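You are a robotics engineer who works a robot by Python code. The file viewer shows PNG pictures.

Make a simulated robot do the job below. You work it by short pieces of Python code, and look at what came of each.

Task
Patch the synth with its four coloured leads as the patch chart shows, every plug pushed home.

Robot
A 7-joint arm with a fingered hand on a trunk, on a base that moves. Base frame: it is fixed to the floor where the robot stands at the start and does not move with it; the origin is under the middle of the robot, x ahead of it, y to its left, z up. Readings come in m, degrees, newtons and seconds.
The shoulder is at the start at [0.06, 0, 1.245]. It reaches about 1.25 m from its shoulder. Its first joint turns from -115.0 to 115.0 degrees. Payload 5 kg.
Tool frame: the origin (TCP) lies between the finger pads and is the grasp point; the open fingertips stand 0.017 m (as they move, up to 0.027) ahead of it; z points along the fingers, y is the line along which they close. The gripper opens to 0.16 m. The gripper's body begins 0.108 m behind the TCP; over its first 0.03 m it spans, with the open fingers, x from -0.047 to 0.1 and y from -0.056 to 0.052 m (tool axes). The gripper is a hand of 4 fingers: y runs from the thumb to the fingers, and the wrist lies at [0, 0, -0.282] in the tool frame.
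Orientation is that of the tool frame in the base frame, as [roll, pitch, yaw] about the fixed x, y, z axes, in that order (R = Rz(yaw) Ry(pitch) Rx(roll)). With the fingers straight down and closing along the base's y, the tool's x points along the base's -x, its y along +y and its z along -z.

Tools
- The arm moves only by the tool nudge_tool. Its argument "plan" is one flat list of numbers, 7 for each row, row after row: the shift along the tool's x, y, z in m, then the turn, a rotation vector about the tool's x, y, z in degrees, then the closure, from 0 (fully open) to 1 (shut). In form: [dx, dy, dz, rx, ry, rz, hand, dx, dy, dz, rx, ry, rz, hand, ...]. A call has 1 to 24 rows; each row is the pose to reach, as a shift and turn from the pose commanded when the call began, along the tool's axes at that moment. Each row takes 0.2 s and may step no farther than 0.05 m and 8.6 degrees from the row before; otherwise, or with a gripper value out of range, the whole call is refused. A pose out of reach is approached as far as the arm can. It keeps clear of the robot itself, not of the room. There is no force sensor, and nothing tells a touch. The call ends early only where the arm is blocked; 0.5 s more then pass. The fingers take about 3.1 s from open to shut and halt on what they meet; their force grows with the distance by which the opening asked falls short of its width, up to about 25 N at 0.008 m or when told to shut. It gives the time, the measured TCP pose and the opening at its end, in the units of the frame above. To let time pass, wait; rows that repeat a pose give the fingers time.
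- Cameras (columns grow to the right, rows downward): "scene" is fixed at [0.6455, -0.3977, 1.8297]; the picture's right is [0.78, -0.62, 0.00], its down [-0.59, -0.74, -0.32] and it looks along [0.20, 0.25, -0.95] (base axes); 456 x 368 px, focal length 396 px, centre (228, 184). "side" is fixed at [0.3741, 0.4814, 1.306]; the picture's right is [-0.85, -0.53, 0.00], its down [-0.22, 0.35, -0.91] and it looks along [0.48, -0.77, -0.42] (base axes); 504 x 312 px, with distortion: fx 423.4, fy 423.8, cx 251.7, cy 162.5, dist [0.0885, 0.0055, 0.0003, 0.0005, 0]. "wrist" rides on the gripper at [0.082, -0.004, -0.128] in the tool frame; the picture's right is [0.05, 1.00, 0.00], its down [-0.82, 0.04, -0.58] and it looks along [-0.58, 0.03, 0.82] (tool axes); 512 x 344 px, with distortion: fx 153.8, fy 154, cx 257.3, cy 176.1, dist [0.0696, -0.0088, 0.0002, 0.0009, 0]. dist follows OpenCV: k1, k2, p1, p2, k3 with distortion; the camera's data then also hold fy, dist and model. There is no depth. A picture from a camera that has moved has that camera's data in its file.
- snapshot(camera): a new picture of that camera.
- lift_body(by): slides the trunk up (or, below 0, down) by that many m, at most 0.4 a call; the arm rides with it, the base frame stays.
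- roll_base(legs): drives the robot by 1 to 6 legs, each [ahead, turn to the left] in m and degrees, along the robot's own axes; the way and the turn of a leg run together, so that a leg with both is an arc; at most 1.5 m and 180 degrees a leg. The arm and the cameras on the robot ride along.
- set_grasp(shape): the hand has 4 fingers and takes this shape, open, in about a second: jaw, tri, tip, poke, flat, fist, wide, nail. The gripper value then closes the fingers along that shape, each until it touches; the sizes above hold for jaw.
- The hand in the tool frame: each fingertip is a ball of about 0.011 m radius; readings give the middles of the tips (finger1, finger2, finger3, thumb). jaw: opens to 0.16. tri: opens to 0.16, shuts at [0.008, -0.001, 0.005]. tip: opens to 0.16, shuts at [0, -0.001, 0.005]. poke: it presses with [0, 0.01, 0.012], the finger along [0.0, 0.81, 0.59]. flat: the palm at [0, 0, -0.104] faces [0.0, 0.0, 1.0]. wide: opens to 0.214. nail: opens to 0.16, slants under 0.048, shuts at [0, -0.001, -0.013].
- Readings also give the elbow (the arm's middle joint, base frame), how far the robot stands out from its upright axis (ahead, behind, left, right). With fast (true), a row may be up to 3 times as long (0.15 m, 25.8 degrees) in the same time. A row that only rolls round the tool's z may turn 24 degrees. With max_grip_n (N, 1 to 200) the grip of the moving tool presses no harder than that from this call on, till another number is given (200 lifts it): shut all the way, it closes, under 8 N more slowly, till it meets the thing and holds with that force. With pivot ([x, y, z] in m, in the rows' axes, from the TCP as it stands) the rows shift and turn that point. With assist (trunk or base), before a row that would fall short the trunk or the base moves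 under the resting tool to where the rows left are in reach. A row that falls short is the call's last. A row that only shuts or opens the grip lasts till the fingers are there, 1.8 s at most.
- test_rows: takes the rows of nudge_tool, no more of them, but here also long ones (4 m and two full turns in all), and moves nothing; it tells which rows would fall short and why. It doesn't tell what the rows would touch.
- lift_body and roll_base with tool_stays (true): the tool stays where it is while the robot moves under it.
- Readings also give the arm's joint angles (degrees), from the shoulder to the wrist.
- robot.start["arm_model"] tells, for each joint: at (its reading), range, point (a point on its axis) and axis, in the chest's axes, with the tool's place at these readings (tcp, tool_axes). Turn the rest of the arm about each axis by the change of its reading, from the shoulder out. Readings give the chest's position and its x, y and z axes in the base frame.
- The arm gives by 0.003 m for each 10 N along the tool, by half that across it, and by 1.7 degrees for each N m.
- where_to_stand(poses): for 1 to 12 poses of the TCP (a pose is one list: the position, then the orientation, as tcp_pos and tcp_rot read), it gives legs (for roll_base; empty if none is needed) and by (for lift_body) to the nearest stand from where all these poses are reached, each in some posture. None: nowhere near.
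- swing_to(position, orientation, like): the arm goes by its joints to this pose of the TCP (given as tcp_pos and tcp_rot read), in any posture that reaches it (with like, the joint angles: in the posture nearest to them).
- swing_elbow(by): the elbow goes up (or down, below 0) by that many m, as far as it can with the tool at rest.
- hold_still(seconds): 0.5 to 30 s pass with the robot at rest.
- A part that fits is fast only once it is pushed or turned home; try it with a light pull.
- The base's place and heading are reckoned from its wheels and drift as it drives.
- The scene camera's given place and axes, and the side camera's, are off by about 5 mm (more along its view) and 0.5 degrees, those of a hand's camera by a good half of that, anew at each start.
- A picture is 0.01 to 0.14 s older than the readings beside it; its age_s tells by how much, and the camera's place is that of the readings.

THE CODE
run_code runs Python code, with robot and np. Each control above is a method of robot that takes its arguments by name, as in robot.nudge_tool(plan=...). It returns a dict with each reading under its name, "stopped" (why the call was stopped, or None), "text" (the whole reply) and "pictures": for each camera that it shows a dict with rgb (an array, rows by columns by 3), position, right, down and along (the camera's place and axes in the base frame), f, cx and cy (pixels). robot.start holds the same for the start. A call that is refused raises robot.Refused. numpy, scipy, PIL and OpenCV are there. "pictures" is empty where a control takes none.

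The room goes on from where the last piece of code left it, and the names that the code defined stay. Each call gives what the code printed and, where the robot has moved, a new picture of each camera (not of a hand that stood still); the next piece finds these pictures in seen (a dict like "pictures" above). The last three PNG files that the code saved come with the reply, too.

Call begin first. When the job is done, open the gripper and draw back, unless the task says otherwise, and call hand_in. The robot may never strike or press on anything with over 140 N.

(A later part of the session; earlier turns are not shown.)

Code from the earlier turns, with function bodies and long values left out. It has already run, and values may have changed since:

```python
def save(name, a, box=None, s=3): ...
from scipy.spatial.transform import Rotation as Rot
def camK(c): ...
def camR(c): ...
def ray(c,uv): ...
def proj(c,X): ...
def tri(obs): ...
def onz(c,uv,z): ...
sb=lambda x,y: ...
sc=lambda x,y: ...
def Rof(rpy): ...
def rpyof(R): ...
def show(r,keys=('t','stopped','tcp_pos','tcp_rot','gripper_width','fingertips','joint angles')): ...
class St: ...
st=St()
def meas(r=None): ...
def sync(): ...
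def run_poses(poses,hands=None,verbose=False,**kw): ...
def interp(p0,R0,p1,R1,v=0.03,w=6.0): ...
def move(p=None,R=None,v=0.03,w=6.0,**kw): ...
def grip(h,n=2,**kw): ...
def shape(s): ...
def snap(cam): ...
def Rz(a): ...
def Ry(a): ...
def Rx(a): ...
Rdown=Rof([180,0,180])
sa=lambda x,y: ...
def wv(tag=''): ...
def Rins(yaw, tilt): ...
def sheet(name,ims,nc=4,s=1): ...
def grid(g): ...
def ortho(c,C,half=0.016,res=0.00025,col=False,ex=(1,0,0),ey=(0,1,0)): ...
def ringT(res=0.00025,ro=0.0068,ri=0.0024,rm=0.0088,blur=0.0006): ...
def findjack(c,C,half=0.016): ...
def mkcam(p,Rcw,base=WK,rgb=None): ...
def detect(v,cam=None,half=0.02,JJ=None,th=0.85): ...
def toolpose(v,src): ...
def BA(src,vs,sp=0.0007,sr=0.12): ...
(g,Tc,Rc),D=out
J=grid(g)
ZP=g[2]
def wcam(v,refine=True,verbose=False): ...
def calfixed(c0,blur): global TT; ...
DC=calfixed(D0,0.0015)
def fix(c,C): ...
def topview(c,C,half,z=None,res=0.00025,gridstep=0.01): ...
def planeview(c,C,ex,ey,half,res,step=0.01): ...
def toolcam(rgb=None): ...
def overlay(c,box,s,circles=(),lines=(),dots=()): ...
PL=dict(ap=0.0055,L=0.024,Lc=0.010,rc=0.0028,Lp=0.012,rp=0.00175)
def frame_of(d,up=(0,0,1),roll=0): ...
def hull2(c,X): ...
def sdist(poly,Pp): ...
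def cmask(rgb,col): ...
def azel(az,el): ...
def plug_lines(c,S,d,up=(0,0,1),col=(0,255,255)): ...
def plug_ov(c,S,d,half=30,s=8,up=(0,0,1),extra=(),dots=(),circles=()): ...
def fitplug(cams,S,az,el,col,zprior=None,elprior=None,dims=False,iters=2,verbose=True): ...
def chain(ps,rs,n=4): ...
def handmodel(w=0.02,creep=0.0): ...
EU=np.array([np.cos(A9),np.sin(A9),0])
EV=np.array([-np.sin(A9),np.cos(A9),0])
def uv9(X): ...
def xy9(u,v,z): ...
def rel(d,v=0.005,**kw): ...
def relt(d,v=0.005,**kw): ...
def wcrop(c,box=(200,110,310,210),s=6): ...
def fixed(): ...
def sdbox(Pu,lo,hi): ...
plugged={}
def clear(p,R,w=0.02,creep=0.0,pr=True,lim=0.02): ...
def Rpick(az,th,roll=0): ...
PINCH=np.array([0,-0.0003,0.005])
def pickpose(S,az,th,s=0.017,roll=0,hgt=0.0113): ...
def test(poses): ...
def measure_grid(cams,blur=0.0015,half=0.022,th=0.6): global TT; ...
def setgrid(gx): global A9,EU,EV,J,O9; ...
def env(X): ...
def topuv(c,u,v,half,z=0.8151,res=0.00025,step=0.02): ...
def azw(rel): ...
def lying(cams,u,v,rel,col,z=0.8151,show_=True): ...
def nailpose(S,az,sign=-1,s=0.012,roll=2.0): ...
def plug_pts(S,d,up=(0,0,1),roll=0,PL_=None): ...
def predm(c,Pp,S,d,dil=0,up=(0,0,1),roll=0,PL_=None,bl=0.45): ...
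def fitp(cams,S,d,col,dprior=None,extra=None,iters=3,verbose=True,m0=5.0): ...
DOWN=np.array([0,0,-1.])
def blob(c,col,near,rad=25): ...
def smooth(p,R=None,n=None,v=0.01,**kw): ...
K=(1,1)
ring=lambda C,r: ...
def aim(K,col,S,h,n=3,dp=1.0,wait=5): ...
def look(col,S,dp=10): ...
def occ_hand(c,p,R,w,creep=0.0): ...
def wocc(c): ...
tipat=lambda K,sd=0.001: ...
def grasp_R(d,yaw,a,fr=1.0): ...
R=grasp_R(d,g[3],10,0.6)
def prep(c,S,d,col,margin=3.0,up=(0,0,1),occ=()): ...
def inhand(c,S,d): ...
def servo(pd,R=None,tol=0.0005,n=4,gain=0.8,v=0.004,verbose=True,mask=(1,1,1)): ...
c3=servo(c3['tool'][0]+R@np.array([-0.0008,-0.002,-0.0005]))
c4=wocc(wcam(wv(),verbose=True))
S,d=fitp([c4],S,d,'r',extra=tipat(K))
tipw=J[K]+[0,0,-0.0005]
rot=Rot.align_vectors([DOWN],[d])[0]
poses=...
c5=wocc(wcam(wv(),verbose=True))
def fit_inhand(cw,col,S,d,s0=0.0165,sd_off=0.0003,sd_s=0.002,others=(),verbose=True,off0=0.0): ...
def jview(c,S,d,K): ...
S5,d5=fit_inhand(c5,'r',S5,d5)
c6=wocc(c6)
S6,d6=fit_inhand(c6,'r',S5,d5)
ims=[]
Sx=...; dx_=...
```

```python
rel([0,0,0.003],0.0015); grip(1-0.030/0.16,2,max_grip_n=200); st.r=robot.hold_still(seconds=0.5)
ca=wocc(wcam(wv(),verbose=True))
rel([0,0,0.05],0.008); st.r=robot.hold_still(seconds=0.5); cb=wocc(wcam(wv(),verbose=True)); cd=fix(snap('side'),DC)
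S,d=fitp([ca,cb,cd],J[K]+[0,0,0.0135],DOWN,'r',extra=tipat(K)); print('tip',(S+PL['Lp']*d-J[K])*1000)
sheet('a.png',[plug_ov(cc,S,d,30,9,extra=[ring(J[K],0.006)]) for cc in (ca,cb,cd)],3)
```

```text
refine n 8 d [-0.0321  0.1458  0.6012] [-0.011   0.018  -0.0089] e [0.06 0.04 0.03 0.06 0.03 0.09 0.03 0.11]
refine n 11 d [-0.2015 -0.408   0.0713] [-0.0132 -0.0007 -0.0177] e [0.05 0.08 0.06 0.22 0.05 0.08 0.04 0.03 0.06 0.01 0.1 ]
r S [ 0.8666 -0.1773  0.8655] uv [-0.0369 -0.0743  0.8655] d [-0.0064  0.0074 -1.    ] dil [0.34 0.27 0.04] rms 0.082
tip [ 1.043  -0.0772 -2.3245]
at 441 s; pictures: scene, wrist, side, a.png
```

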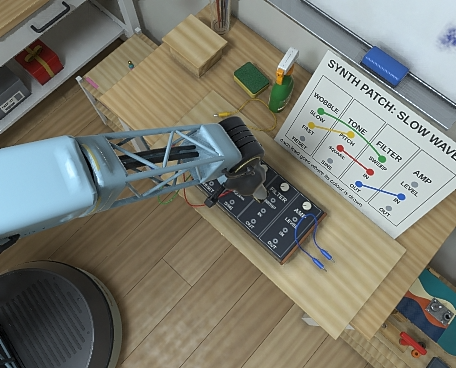

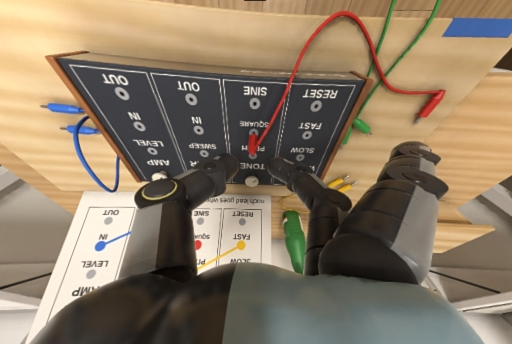

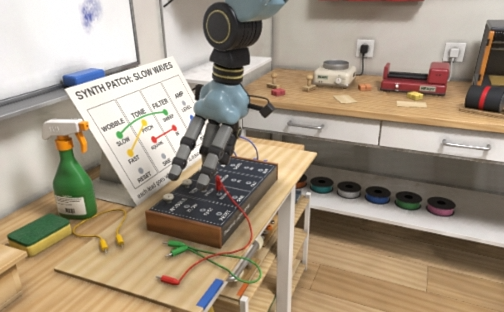

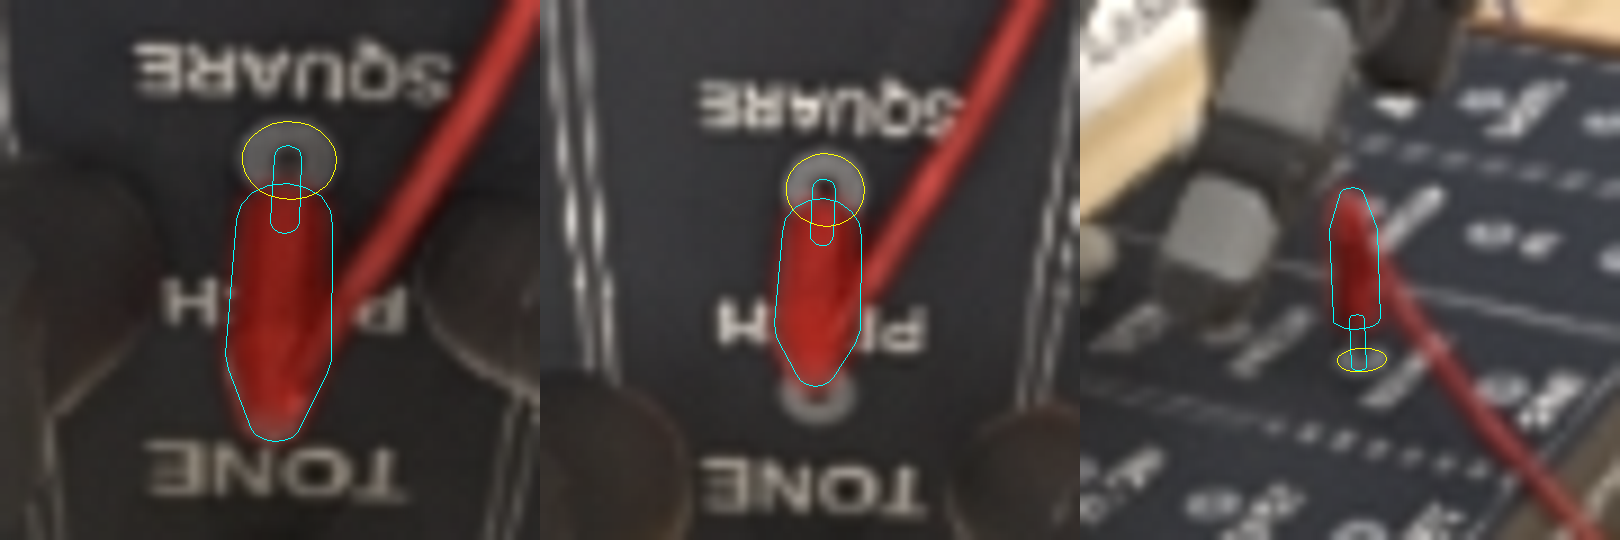

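```python
Ri=Rins(g[3],6)
pc=J[K]+[0,0,0.0112+0.018]; p=pc-Ri@PINCH
move(p+[0,0,0.02],Ri,v=0.008); move(p,Ri,v=0.005); st.r=robot.hold_still(seconds=0.5)
c1=servo(p,tol=0.0004)
grip(1-0.016/0.16,1); grip(1.0,2,max_grip_n=20); st.r=robot.hold_still(seconds=1.0); show(st.r)
def depth(cw,col,K,z0,others=(),verbose=True):
    """plug upright on the jack's axis: height of its shoulder over the panel"""
    S,d=fitp([cw]+list(others),J[K]+[0,0,z0],DOWN,col,dprior=(DOWN,0.1),extra=lambda S,d:(S-J[K])[:2]/0.00005,verbose=False)
    return S,d
ims=[]; z0=0.011
def pushlog(col):
    global z0
    cw=wocc(wcam(wv())); S,d=depth(cw,col,K,z0); z0=S[2]-ZP; pp=cw['tool'][0]+cw['tool'][1]@PINCH
    print('give',((cw['tool'][0]-st.p)*1000).round(1),'pinch uvz',((uv9(pp)-uv9(J[K]))*1000).round(1),'shoulder %.1f'%(z0*1000),'w',st.r['gripper_width'],st.r['fingertips'][1],st.r['fingertips'][3])
    ims.append(jview(cw,S,d,K)); return cw
pushlog('r')
for i in range(3):
    rel([0,0,-0.003],0.003); st.r=robot.hold_still(seconds=0.5); pushlog('r')
sheet('a.png',ims,4)
```

```text
servo 3 left [-0.13  0.33  0.32] n 9
{'t': 452.1, 'stopped': None, 'tcp_pos': [0.8648, -0.1762, 0.8897], 'tcp_rot': [179.8, 6.1, -171.6], 'gripper_width': 0.0068, 'fingertips': [[0.0303, 0.0951, 0.0044], [0.0002, 0.0138, 0.0056], [-0.0294, 0.0941, 0.0038], [-0.0004, -0.0138, 0.0043]], 'joint angles': [21.2, 59.1, 13.3, 78.1, -14.4, 38.7, -102.4]}
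give [-0.  -0.7  0. ] pinch uvz [ 0.1 -0.1 28.7] shoulder 15.3 w 0.0068 [0.0002, 0.0138, 0.0056] [-0.0004, -0.0138, 0.0043]
give [-0.4 -0.9  0.9] pinch uvz [-0.2 -0.3 26.6] shoulder 13.1 w 0.0068 [0.0002, 0.0138, 0.0056] [-0.0004, -0.0138, 0.0043]
give [-0.5 -0.7  1.6] pinch uvz [-0.4 -0.1 24.2] shoulder 9.6 w 0.0069 [0.0002, 0.0138, 0.0056] [-0.0004, -0.0138, 0.0043]
give [-0.8 -0.8  3.2] pinch uvz [-0.6 -0.2 22.9] shoulder 8.8 w 0.0069 [0.0002, 0.0138, 0.0056] [-0.0004, -0.0138, 0.0043]
at 456 s; pictures: scene, wrist, side, a.png
```

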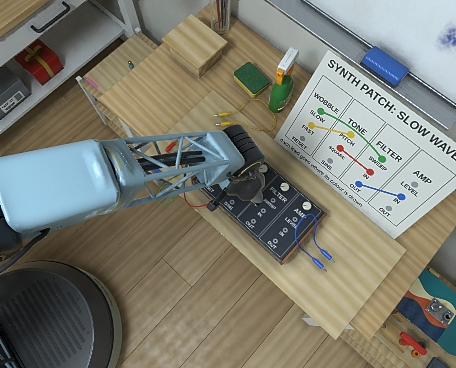

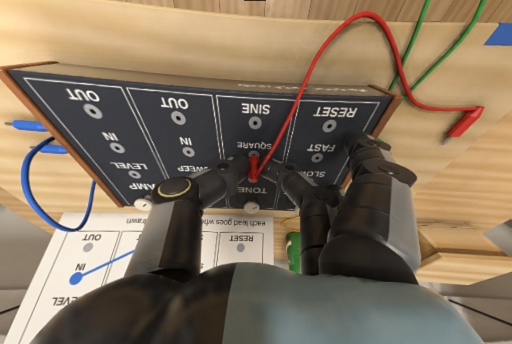

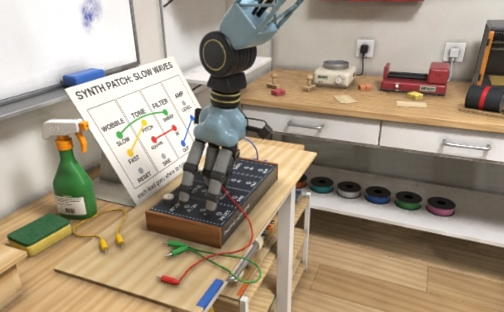

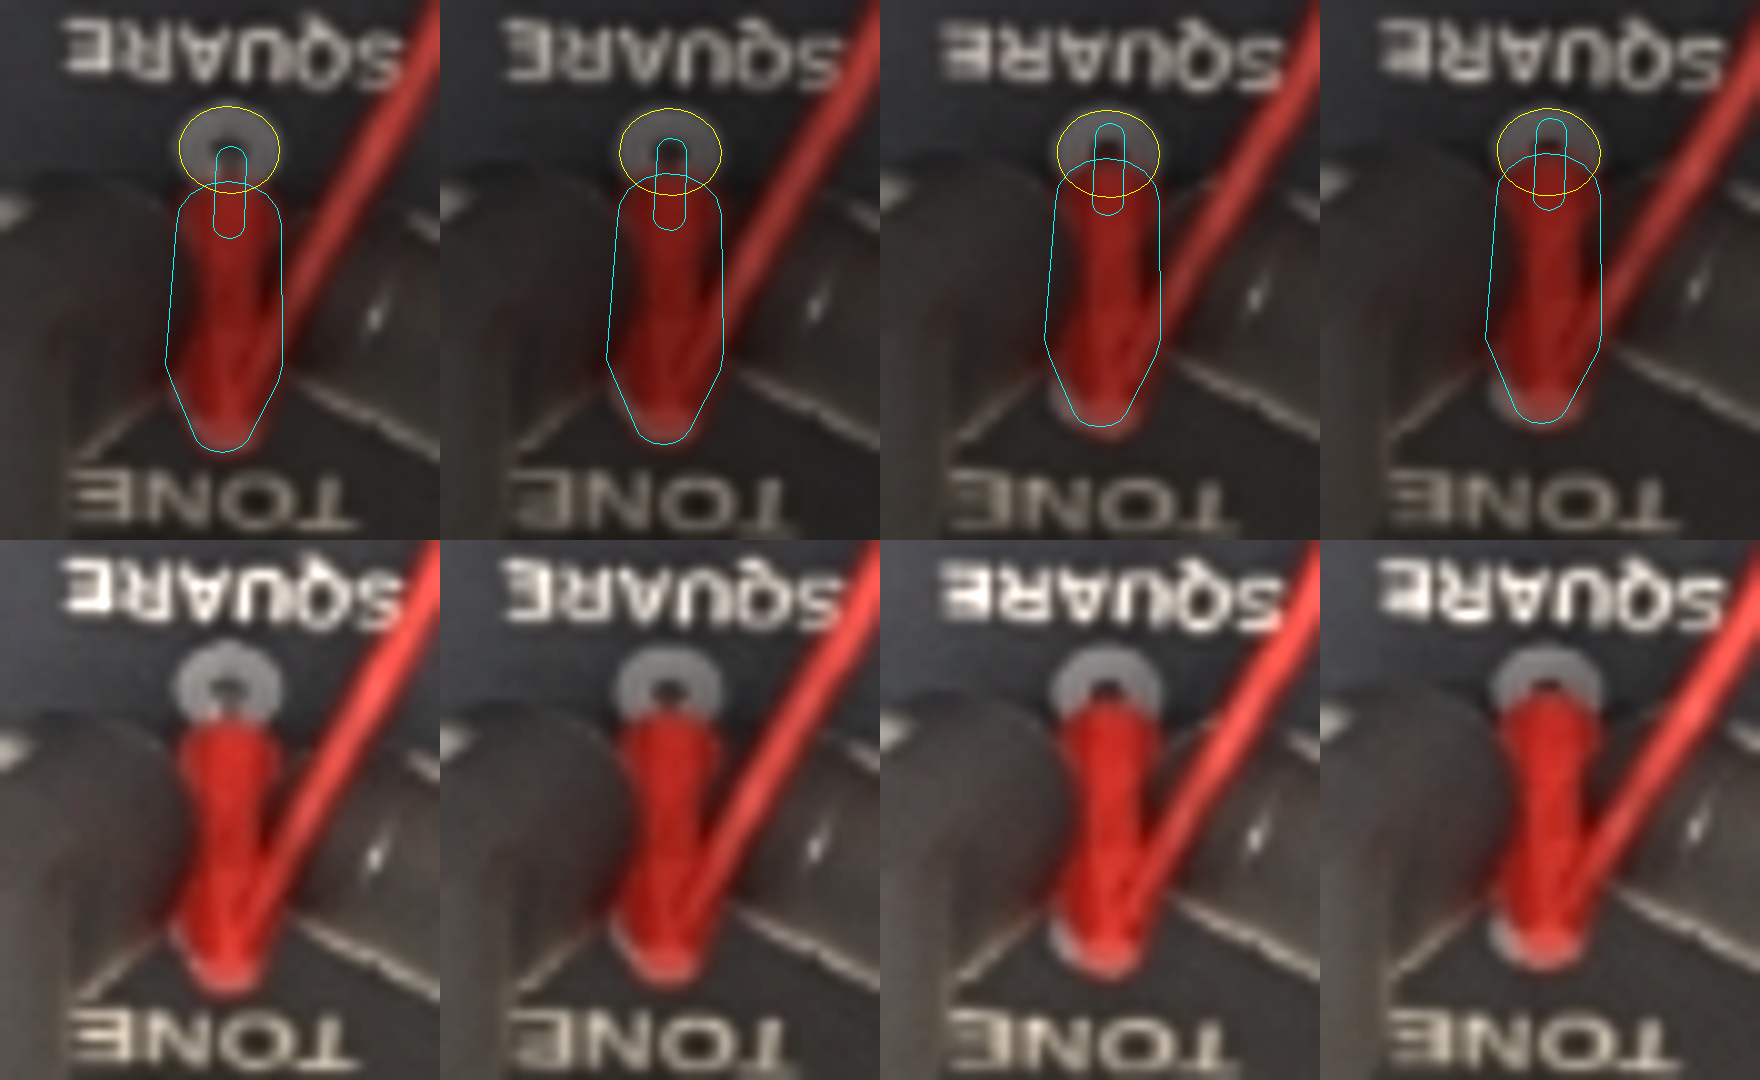

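```python
ims=[]
for i in range(4):
    rel([0,0,-0.003],0.003); st.r=robot.hold_still(seconds=0.5); cw=pushlog('r')
    if (cw['tool'][0]-st.p)[2]>0.007: break
sheet('a.png',ims,4)
```

```text
give [-0.9 -0.9  5.3] pinch uvz [-0.7 -0.3 22. ] shoulder 8.4 w 0.0069 [0.0002, 0.0138, 0.0056] [-0.0004, -0.0138, 0.0043]
give [-1.1 -0.7  7.1] pinch uvz [-0.9 -0.  20.7] shoulder 6.6 w 0.007 [0.0002, 0.0138, 0.0056] [-0.0001, -0.0138, 0.0027]
at 458 s; pictures: scene, wrist, side, a.png
```

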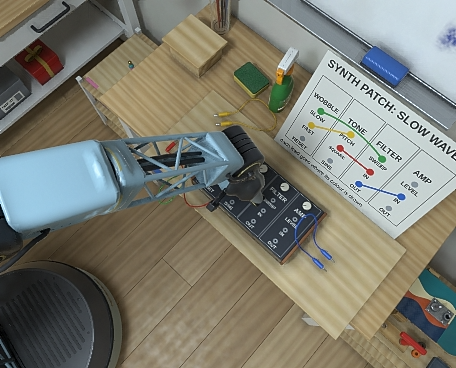

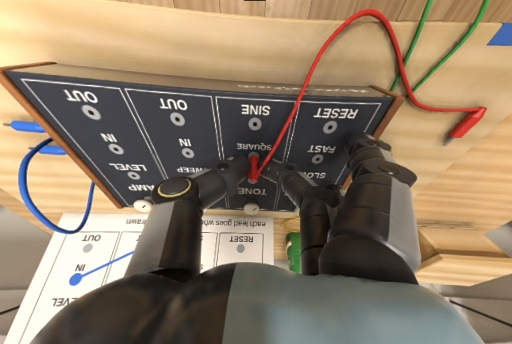

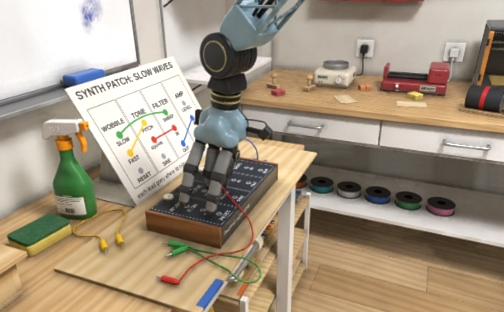

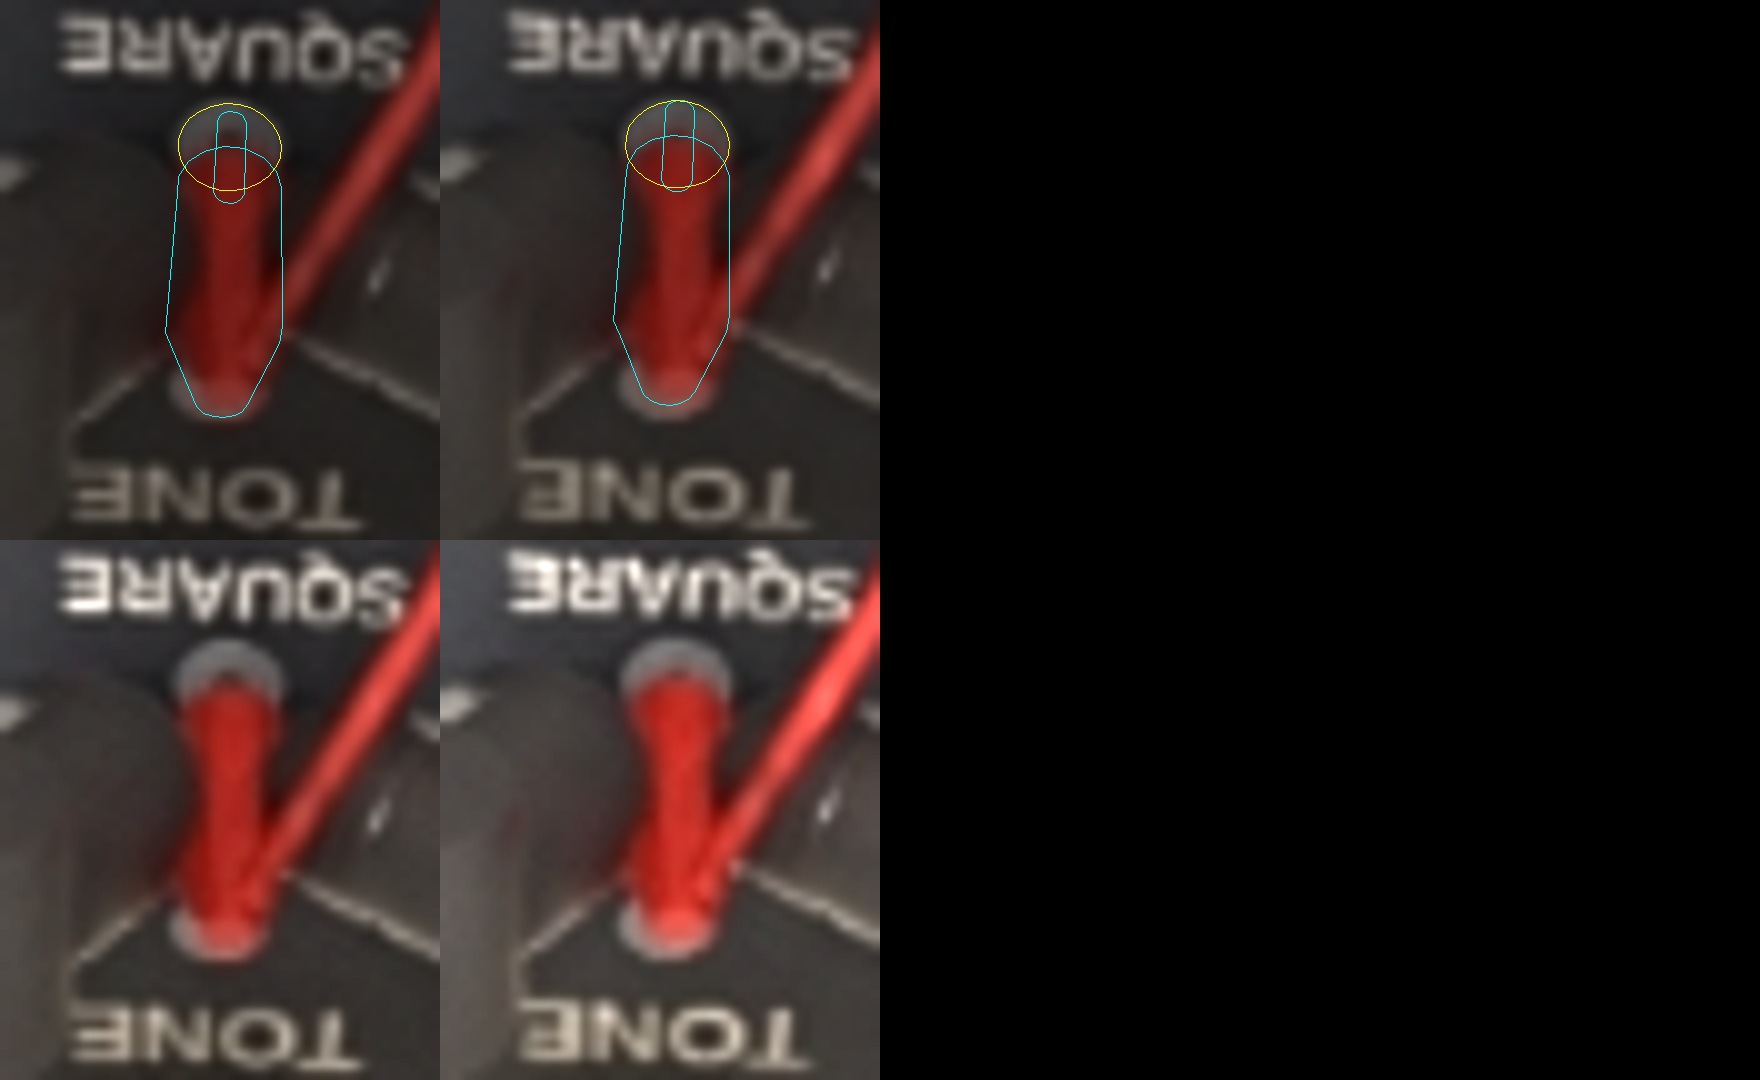

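```python
ims=[]
rel([0,0,-0.003],0.003); st.r=robot.hold_still(seconds=0.5); cw=pushlog('r')
give=(cw['tool'][0]-st.p)[2]
rel([0,0,give-0.001],0.003); st.r=robot.hold_still(seconds=0.5); cw=pushlog('r')
grip(1-0.028/0.16,2,max_grip_n=200); rel([0,0,0.07],0.008)
move(J[K]+[-0.03,0.0,0.075],Rins(g[3]-25,45)); st.r=robot.hold_still(seconds=0.5)
cb=wocc(wcam(wv(),verbose=True)); cd=fix(snap('side'),DC)
S,d=fitp([cb,cd],J[K]+[0,0,0.004],DOWN,'r',dprior=(DOWN,3)); print('shoulder',(uv9(S)-uv9(J[K]))*1000)
sheet('a.png',ims,2)
sheet('b.png',[plug_ov(cc,S,d,30,9,extra=[ring(J[K],0.006)]) for cc in (cb,cd)],2)
```

```text
give [-0.8 -0.9  9.4] pinch uvz [-0.6 -0.2 20. ] shoulder 6.0 w 0.0073 [0.0002, 0.0138, 0.0056] [-0.0001, -0.0138, 0.0027]
give [-1.3 -0.8  2.1] pinch uvz [-1.2 -0.1 21.1] shoulder 6.7 w 0.0067 [0.0002, 0.0138, 0.0056] [0.0006, -0.014, 0.0035]
refine n 9 d [0.0494 0.364  0.2892] [ 0.0006 -0.0116 -0.0033] e [0.08 0.04 0.06 0.07 0.09 0.06 0.02 0.01 0.02]
r S [ 0.8655 -0.177   0.861 ] uv [-0.038  -0.0738  0.861 ] d [ 0.2541 -0.076  -0.9642] dil [0.4  0.02] rms 0.124
shoulder [0.0213 0.1692 6.6639]
at 468 s; pictures: scene, wrist, side, a.png, b.png
```

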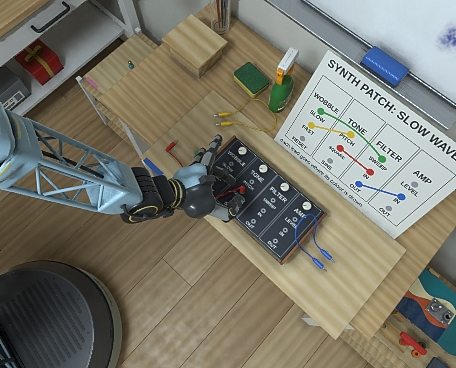

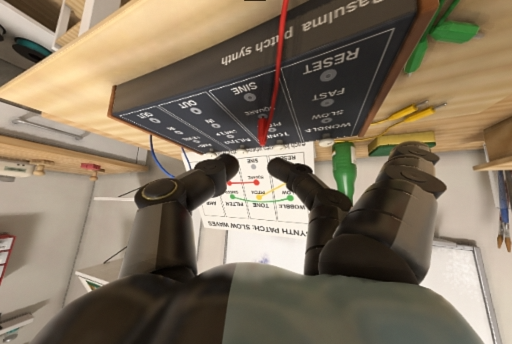

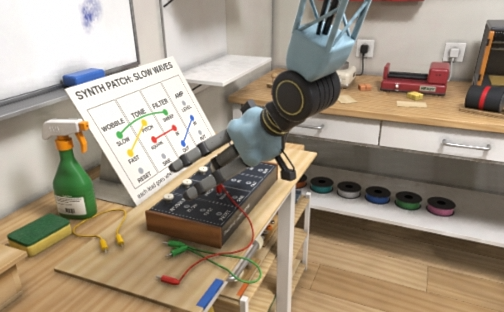

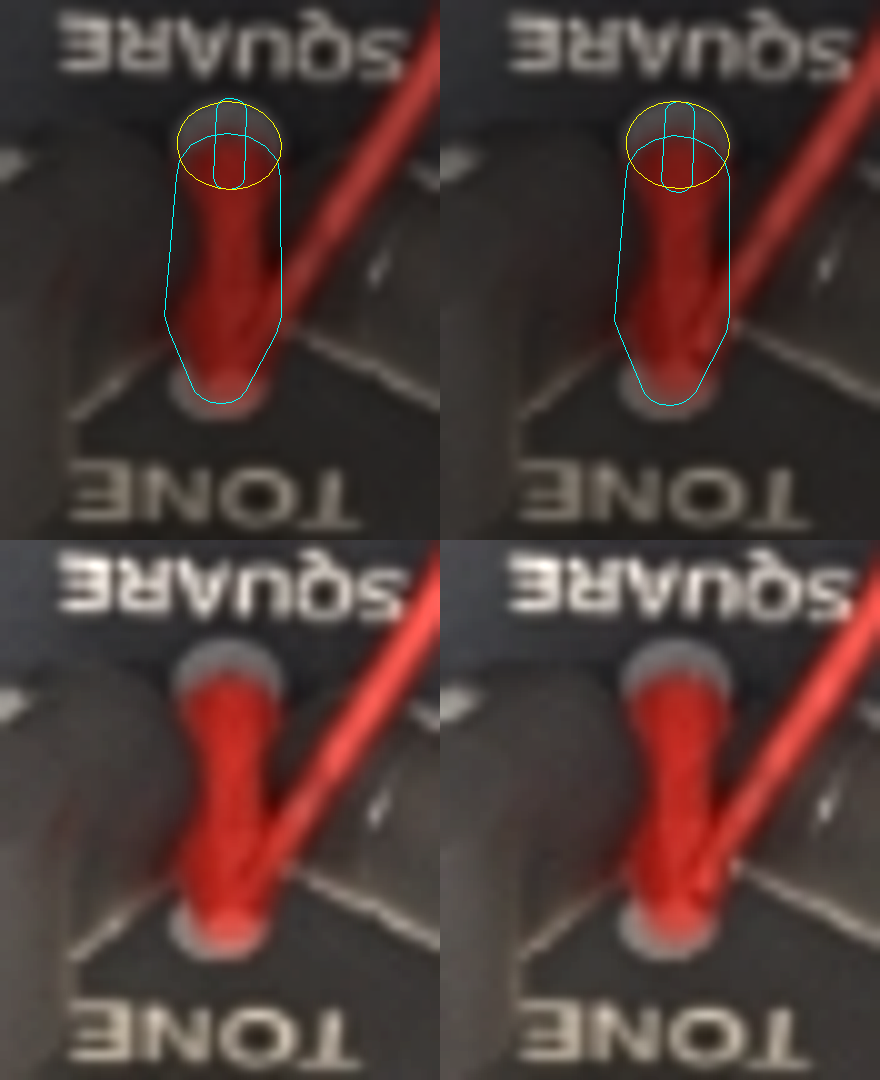

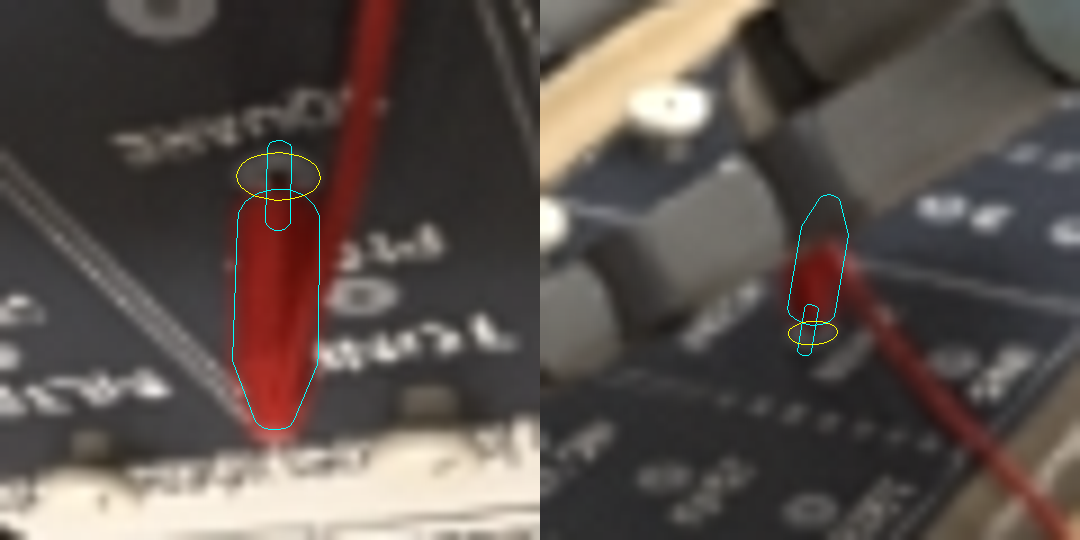

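```python
move(J[K]+[-0.01,0.0,0.11],Rins(g[3]+10,30))
R=Rins(g[3]+20,50); pcam=J[K]+np.array([-0.105*np.cos(np.radians(28.5)),-0.105*np.sin(np.radians(28.5)),0.045]); p=pcam-R@Tc; print(uv9(p)); clear(p,R,0.06)
grip(1-0.06/0.16,1)
R=Rins(g[3]+20,42); p=J[K]+np.array([-0.11*np.cos(np.radians(28.5)),-0.11*np.sin(np.radians(28.5)),0.10])-R@Tc; print(uv9(p)); clear(p,R,0.06)
move(p,R,v=0.015); st.r=robot.hold_still(seconds=0.5); cb2=wocc(wcam(wv(),verbose=True))
move(J[K]+[-0.10,-0.06,0.12],Rins(g[3]+20,42)); cs,cd=fixed()
S,d=fitp([cb,cb2,cd],J[K]+[0,0,0.006],DOWN,'r',dprior=(DOWN,3)); print('shoulder',(uv9(S)-uv9(J[K]))*1000)
def big(c,X,half,s): 
    u=proj(c,X).astype(int); return np.clip(overlay(c,(u[0]-half,u[1]-half,u[0]+half,u[1]+half),s)*1.3,0,255).astype(np.uint8)
sheet('b.png',[plug_ov(cc,S,d,30,9,extra=[ring(J[K],0.006)]) for cc in (cb2,cd)]+[big(cc,J[K]+[0,0,0.015],30,9) for cc in (cb2,cd)],2)
```

```text
[ 0.0105 -0.0564  0.8792]
{'thumbtip': (2.4, 'knob'), 'fingtip': (10.7, 'synth'), 'thumb': (19.6, 'synth'), 'fing': (18.5, 'synth'), 'idle1': (-1.4, 'synth')}
[ 0.0017 -0.0596  0.9126]
{}
refine n 7 d [ 0.1902 -0.4825 -0.168 ] [ 0.0691 -0.0061 -0.0399] e [0.08 0.07 0.02 0.18 0.18 0.08 0.13]
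r S [ 0.8658 -0.1769  0.8596] uv [-0.0376 -0.0738  0.8596] d [ 0.0053 -0.0182 -0.9998] dil [ 0.45  0.43 -0.07] rms 0.108
shoulder [0.3818 0.1598 5.321 ]
at 475 s; pictures: scene, wrist, side, b.png
```

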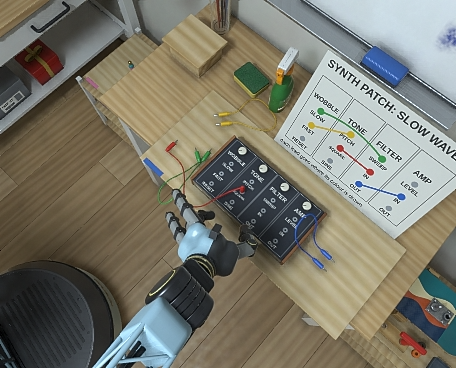

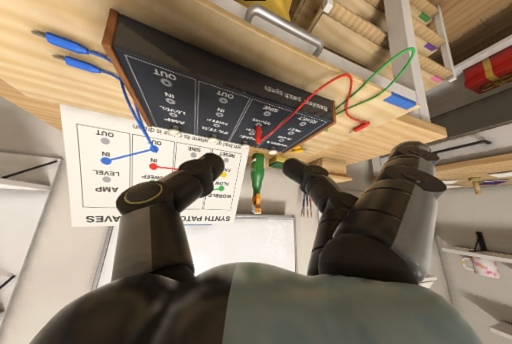

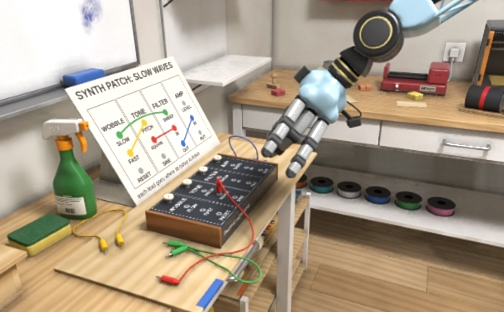

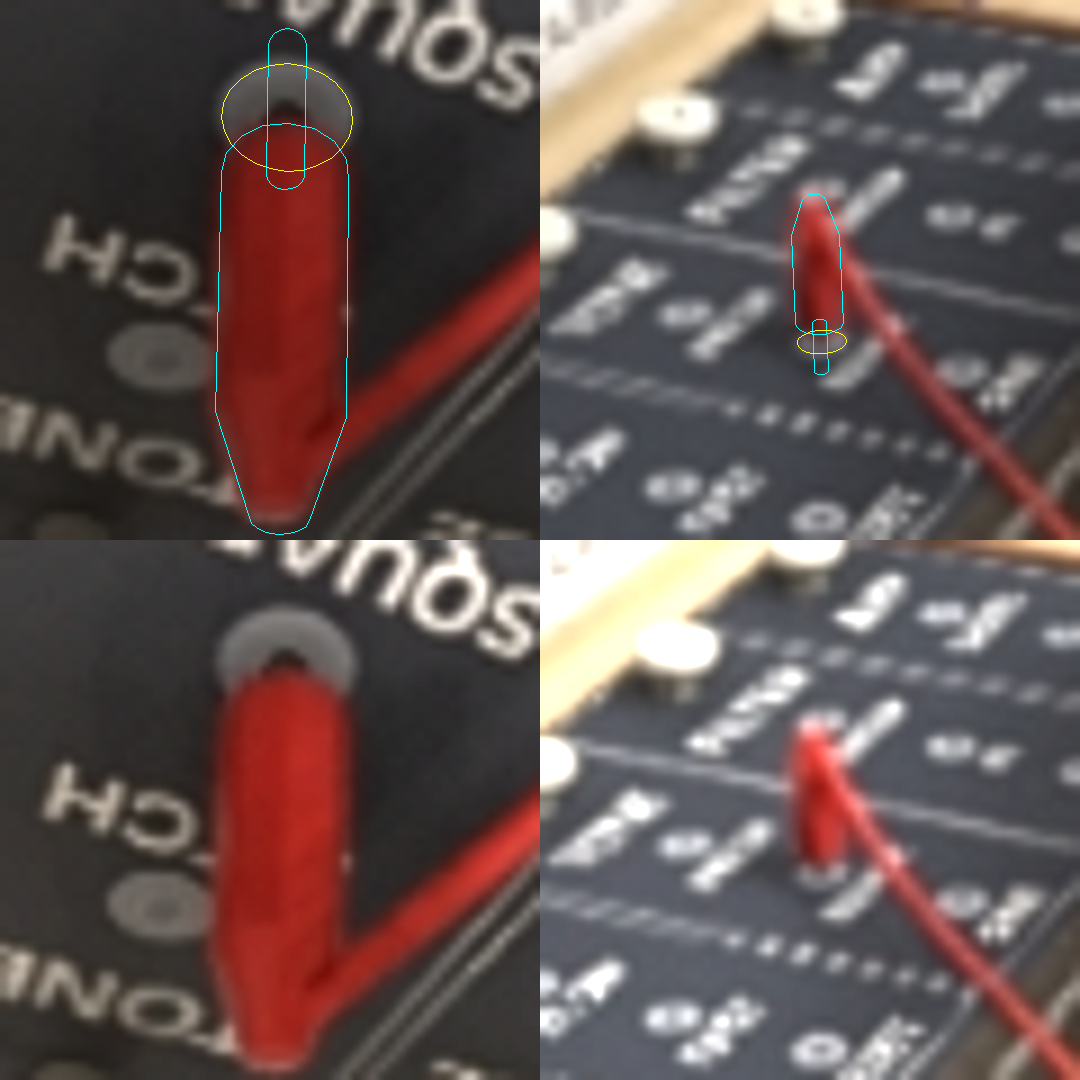

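```python
grip(1-0.030/0.16,1)
Ri=Rins(g[3],2)
move(J[K]+[-0.01,0,0.11],Ri)
pc=J[K]+[0,0,0.005+0.019]; p=pc-Ri@PINCH
move(p+[0,0,0.02],Ri,v=0.008); move(p,Ri,v=0.005); st.r=robot.hold_still(seconds=0.5)
c1=servo(p,tol=0.0003)
ims=[]; z0=0.005; pushlog('r')
grip(1-0.016/0.16,1); grip(1.0,2,max_grip_n=24); st.r=robot.hold_still(seconds=1.0); pushlog('r')
for i in range(3):
    rel([0,0,-0.003],0.003); st.r=robot.hold_still(seconds=0.5); pushlog('r')
def twist(a):
    ax=J[K].copy(); poses=[]
    for t in (0.5,1): poses.append((ax+Rz(a*t)@(st.p-ax),Rz(a*t)@st.R))
    return run_poses(poses)
for a in (8,-8):
    twist(a); st.r=robot.hold_still(seconds=0.5); pushlog('r')
sheet('a.png',[im[540:] for im in ims],4)
```

```text
servo 1 left [-0.01  0.02  0.21] n 9
give [-0.1 -0.   0.7] pinch uvz [ 0.  -0.  23.8] shoulder 5.6 w 0.0308 [0.0001, 0.0248, 0.0056] [0.0, -0.0283, 0.0036]
give [-0.2  0.1  0.3] pinch uvz [-0.1  0.2 23.4] shoulder 6.2 w 0.0128 [-0.0002, 0.0126, 0.0043] [0.0011, -0.0157, 0.0018]
give [0.2 0.2 2.8] pinch uvz [ 0.3  0.2 22.9] shoulder 6.6 w 0.013 [-0.0002, 0.0126, 0.0043] [0.0011, -0.0157, 0.0018]
give [0.6 0.4 4.7] pinch uvz [ 0.8  0.3 21.8] shoulder 6.1 w 0.0132 [-0.0002, 0.0126, 0.0043] [0.0001, -0.015, 0.0023]
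give [0.1 0.2 3.8] pinch uvz [ 0.2  0.2 17.8] shoulder 1.3 w 0.0133 [-0.0002, 0.0126, 0.0043] [0.0001, -0.015, 0.0023]
give [-0.2  0.1  3.6] pinch uvz [-0.   0.2 17.7] shoulder 0.7 w 0.0132 [-0.0002, 0.0126, 0.0043] [-0.0005, -0.0165, 0.0021]
give [-0.5  0.1  3.3] pinch uvz [-0.4  0.2 17.4] shoulder 0.3 w 0.0133 [-0.0002, 0.0126, 0.0043] [-0.0005, -0.0165, 0.0021]
at 493 s; pictures: scene, wrist, side, a.png
```

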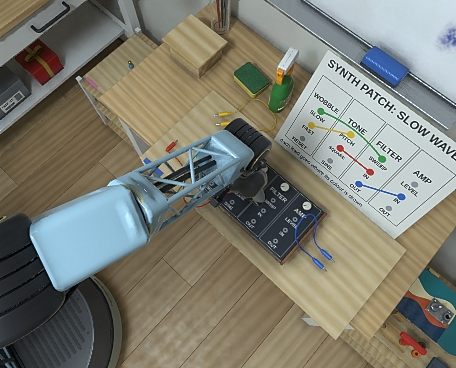

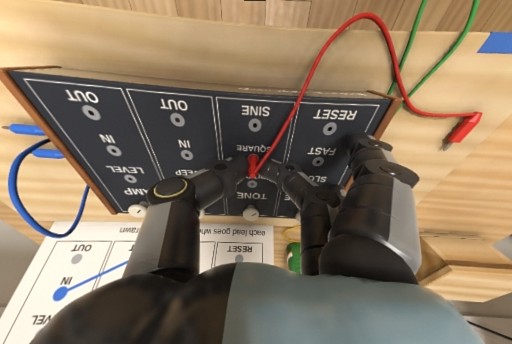

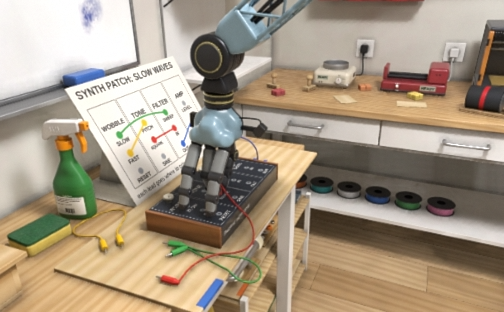

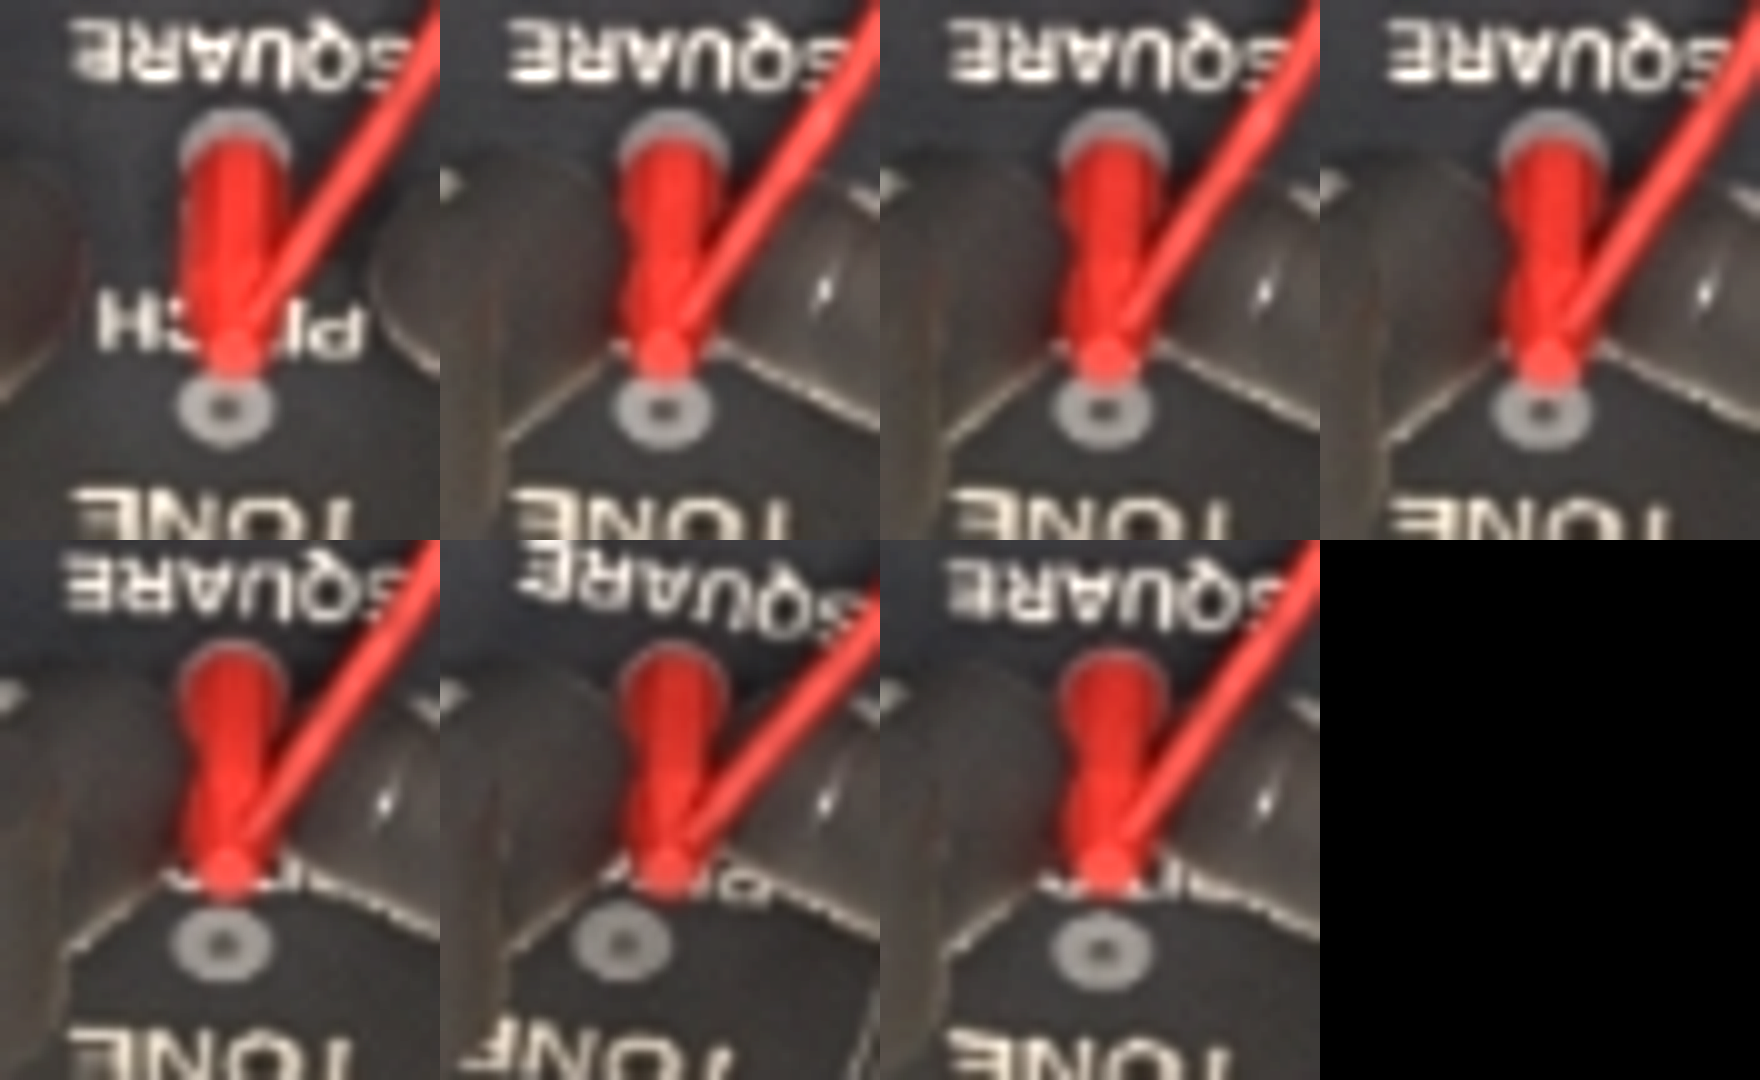

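```python
ims=[]
rel([0,0,-0.002],0.003); st.r=robot.hold_still(seconds=0.5); cw=pushlog('r')
give=(cw['tool'][0]-st.p)[2]
rel([0,0,give-0.001],0.003); st.r=robot.hold_still(seconds=0.5); cw=pushlog('r')
grip(1-0.028/0.16,2,max_grip_n=200); rel([0,0,0.07],0.008); plugged[K]='r'
def lowview(K,col,yawrel,tilt=42,dist=0.11,h=0.10):
    R=Rins(g[3]+yawrel,tilt); p=J[K]-dist*azel(g[3]+yawrel,0)+[0,0,h]-R@Tc; o=clear(p,R,0.04)
    move(np.r_[p[:2],max(st.p[2],p[2])],R,v=0.02); move(p,R,v=0.015); st.r=robot.hold_still(seconds=0.5); cw=wocc(wcam(wv()))
    S,d=fitp([cw],J[K]+[0,0,0.001],DOWN,col,dprior=(DOWN,0.1),extra=lambda S,d:(S-J[K])[:2]/0.00005,verbose=False); print(K,'shoulder over panel mm %.1f'%((S[2]-ZP)*1000))
    return cw,S,d
cw,S,d=lowview(K,'r',20,h=0.11)
sheet('b.png',[plug_ov(cw,S,d,30,9,extra=[ring(J[K],0.006)]),big(cw,J[K]+[0,0,0.012],30,9)],2)
```

```text
give [-0.6  0.1  5.2] pinch uvz [-0.4  0.1 17.3] shoulder 0.0 w 0.0133 [-0.0002, 0.0126, 0.0043] [0.0003, -0.0148, 0.0015]
give [-0.6  0.2  1.5] pinch uvz [-0.5  0.3 17.8] shoulder 0.2 w 0.0132 [-0.0002, 0.0126, 0.0043] [0.0007, -0.0159, 0.0025]
{}
(1, 1) shoulder over panel mm 0.8
at 503 s; pictures: scene, wrist, side, b.png
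```

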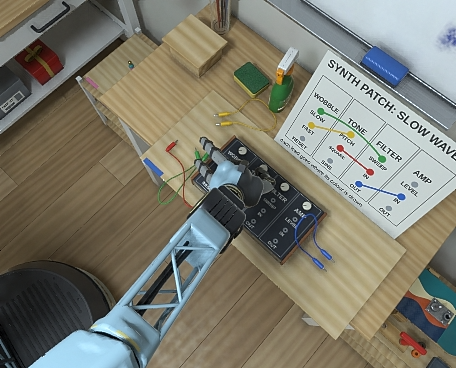

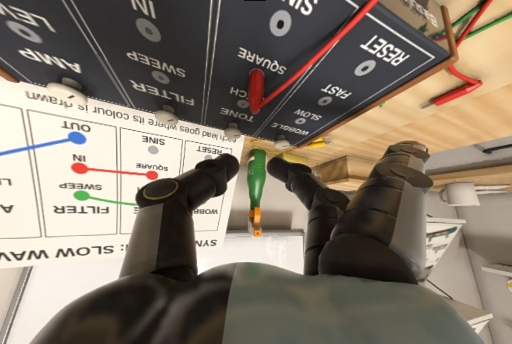

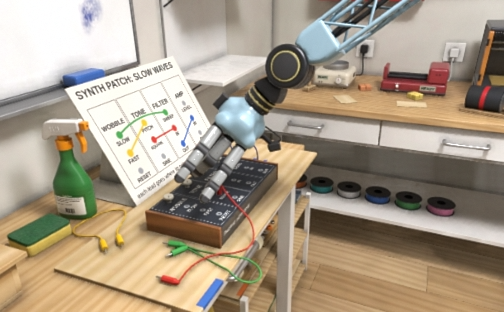

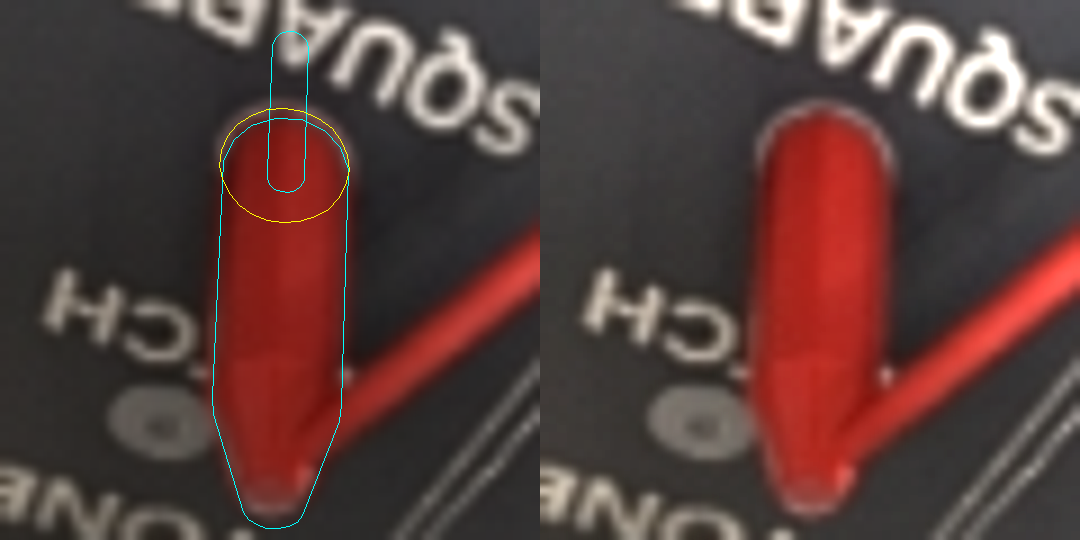

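```python
def up(z,v=0.02):
    if st.p[2]<z: return move(np.r_[st.p[:2],z],v=v)
up(0.99); move(xy9(-0.02,0.15,0.99),Rz(g[3])@Rdown); shape('nail'); grip(1-0.06/0.16,2); move(xy9(0.0,0.16,0.90)); st.r=robot.hold_still(seconds=0.5)
c=wcam(wv(),verbose=True); save('a.png',topuv(c,-0.05,0.13,0.12,res=0.0003),None,1)
```

```text
refine n 4 d [0.0018 0.54   0.312 ] [-0.0207  0.0019  0.0084] e [0.08 0.05 0.07 0.03]
at 513 s; pictures: scene, wrist, side, a.png
```

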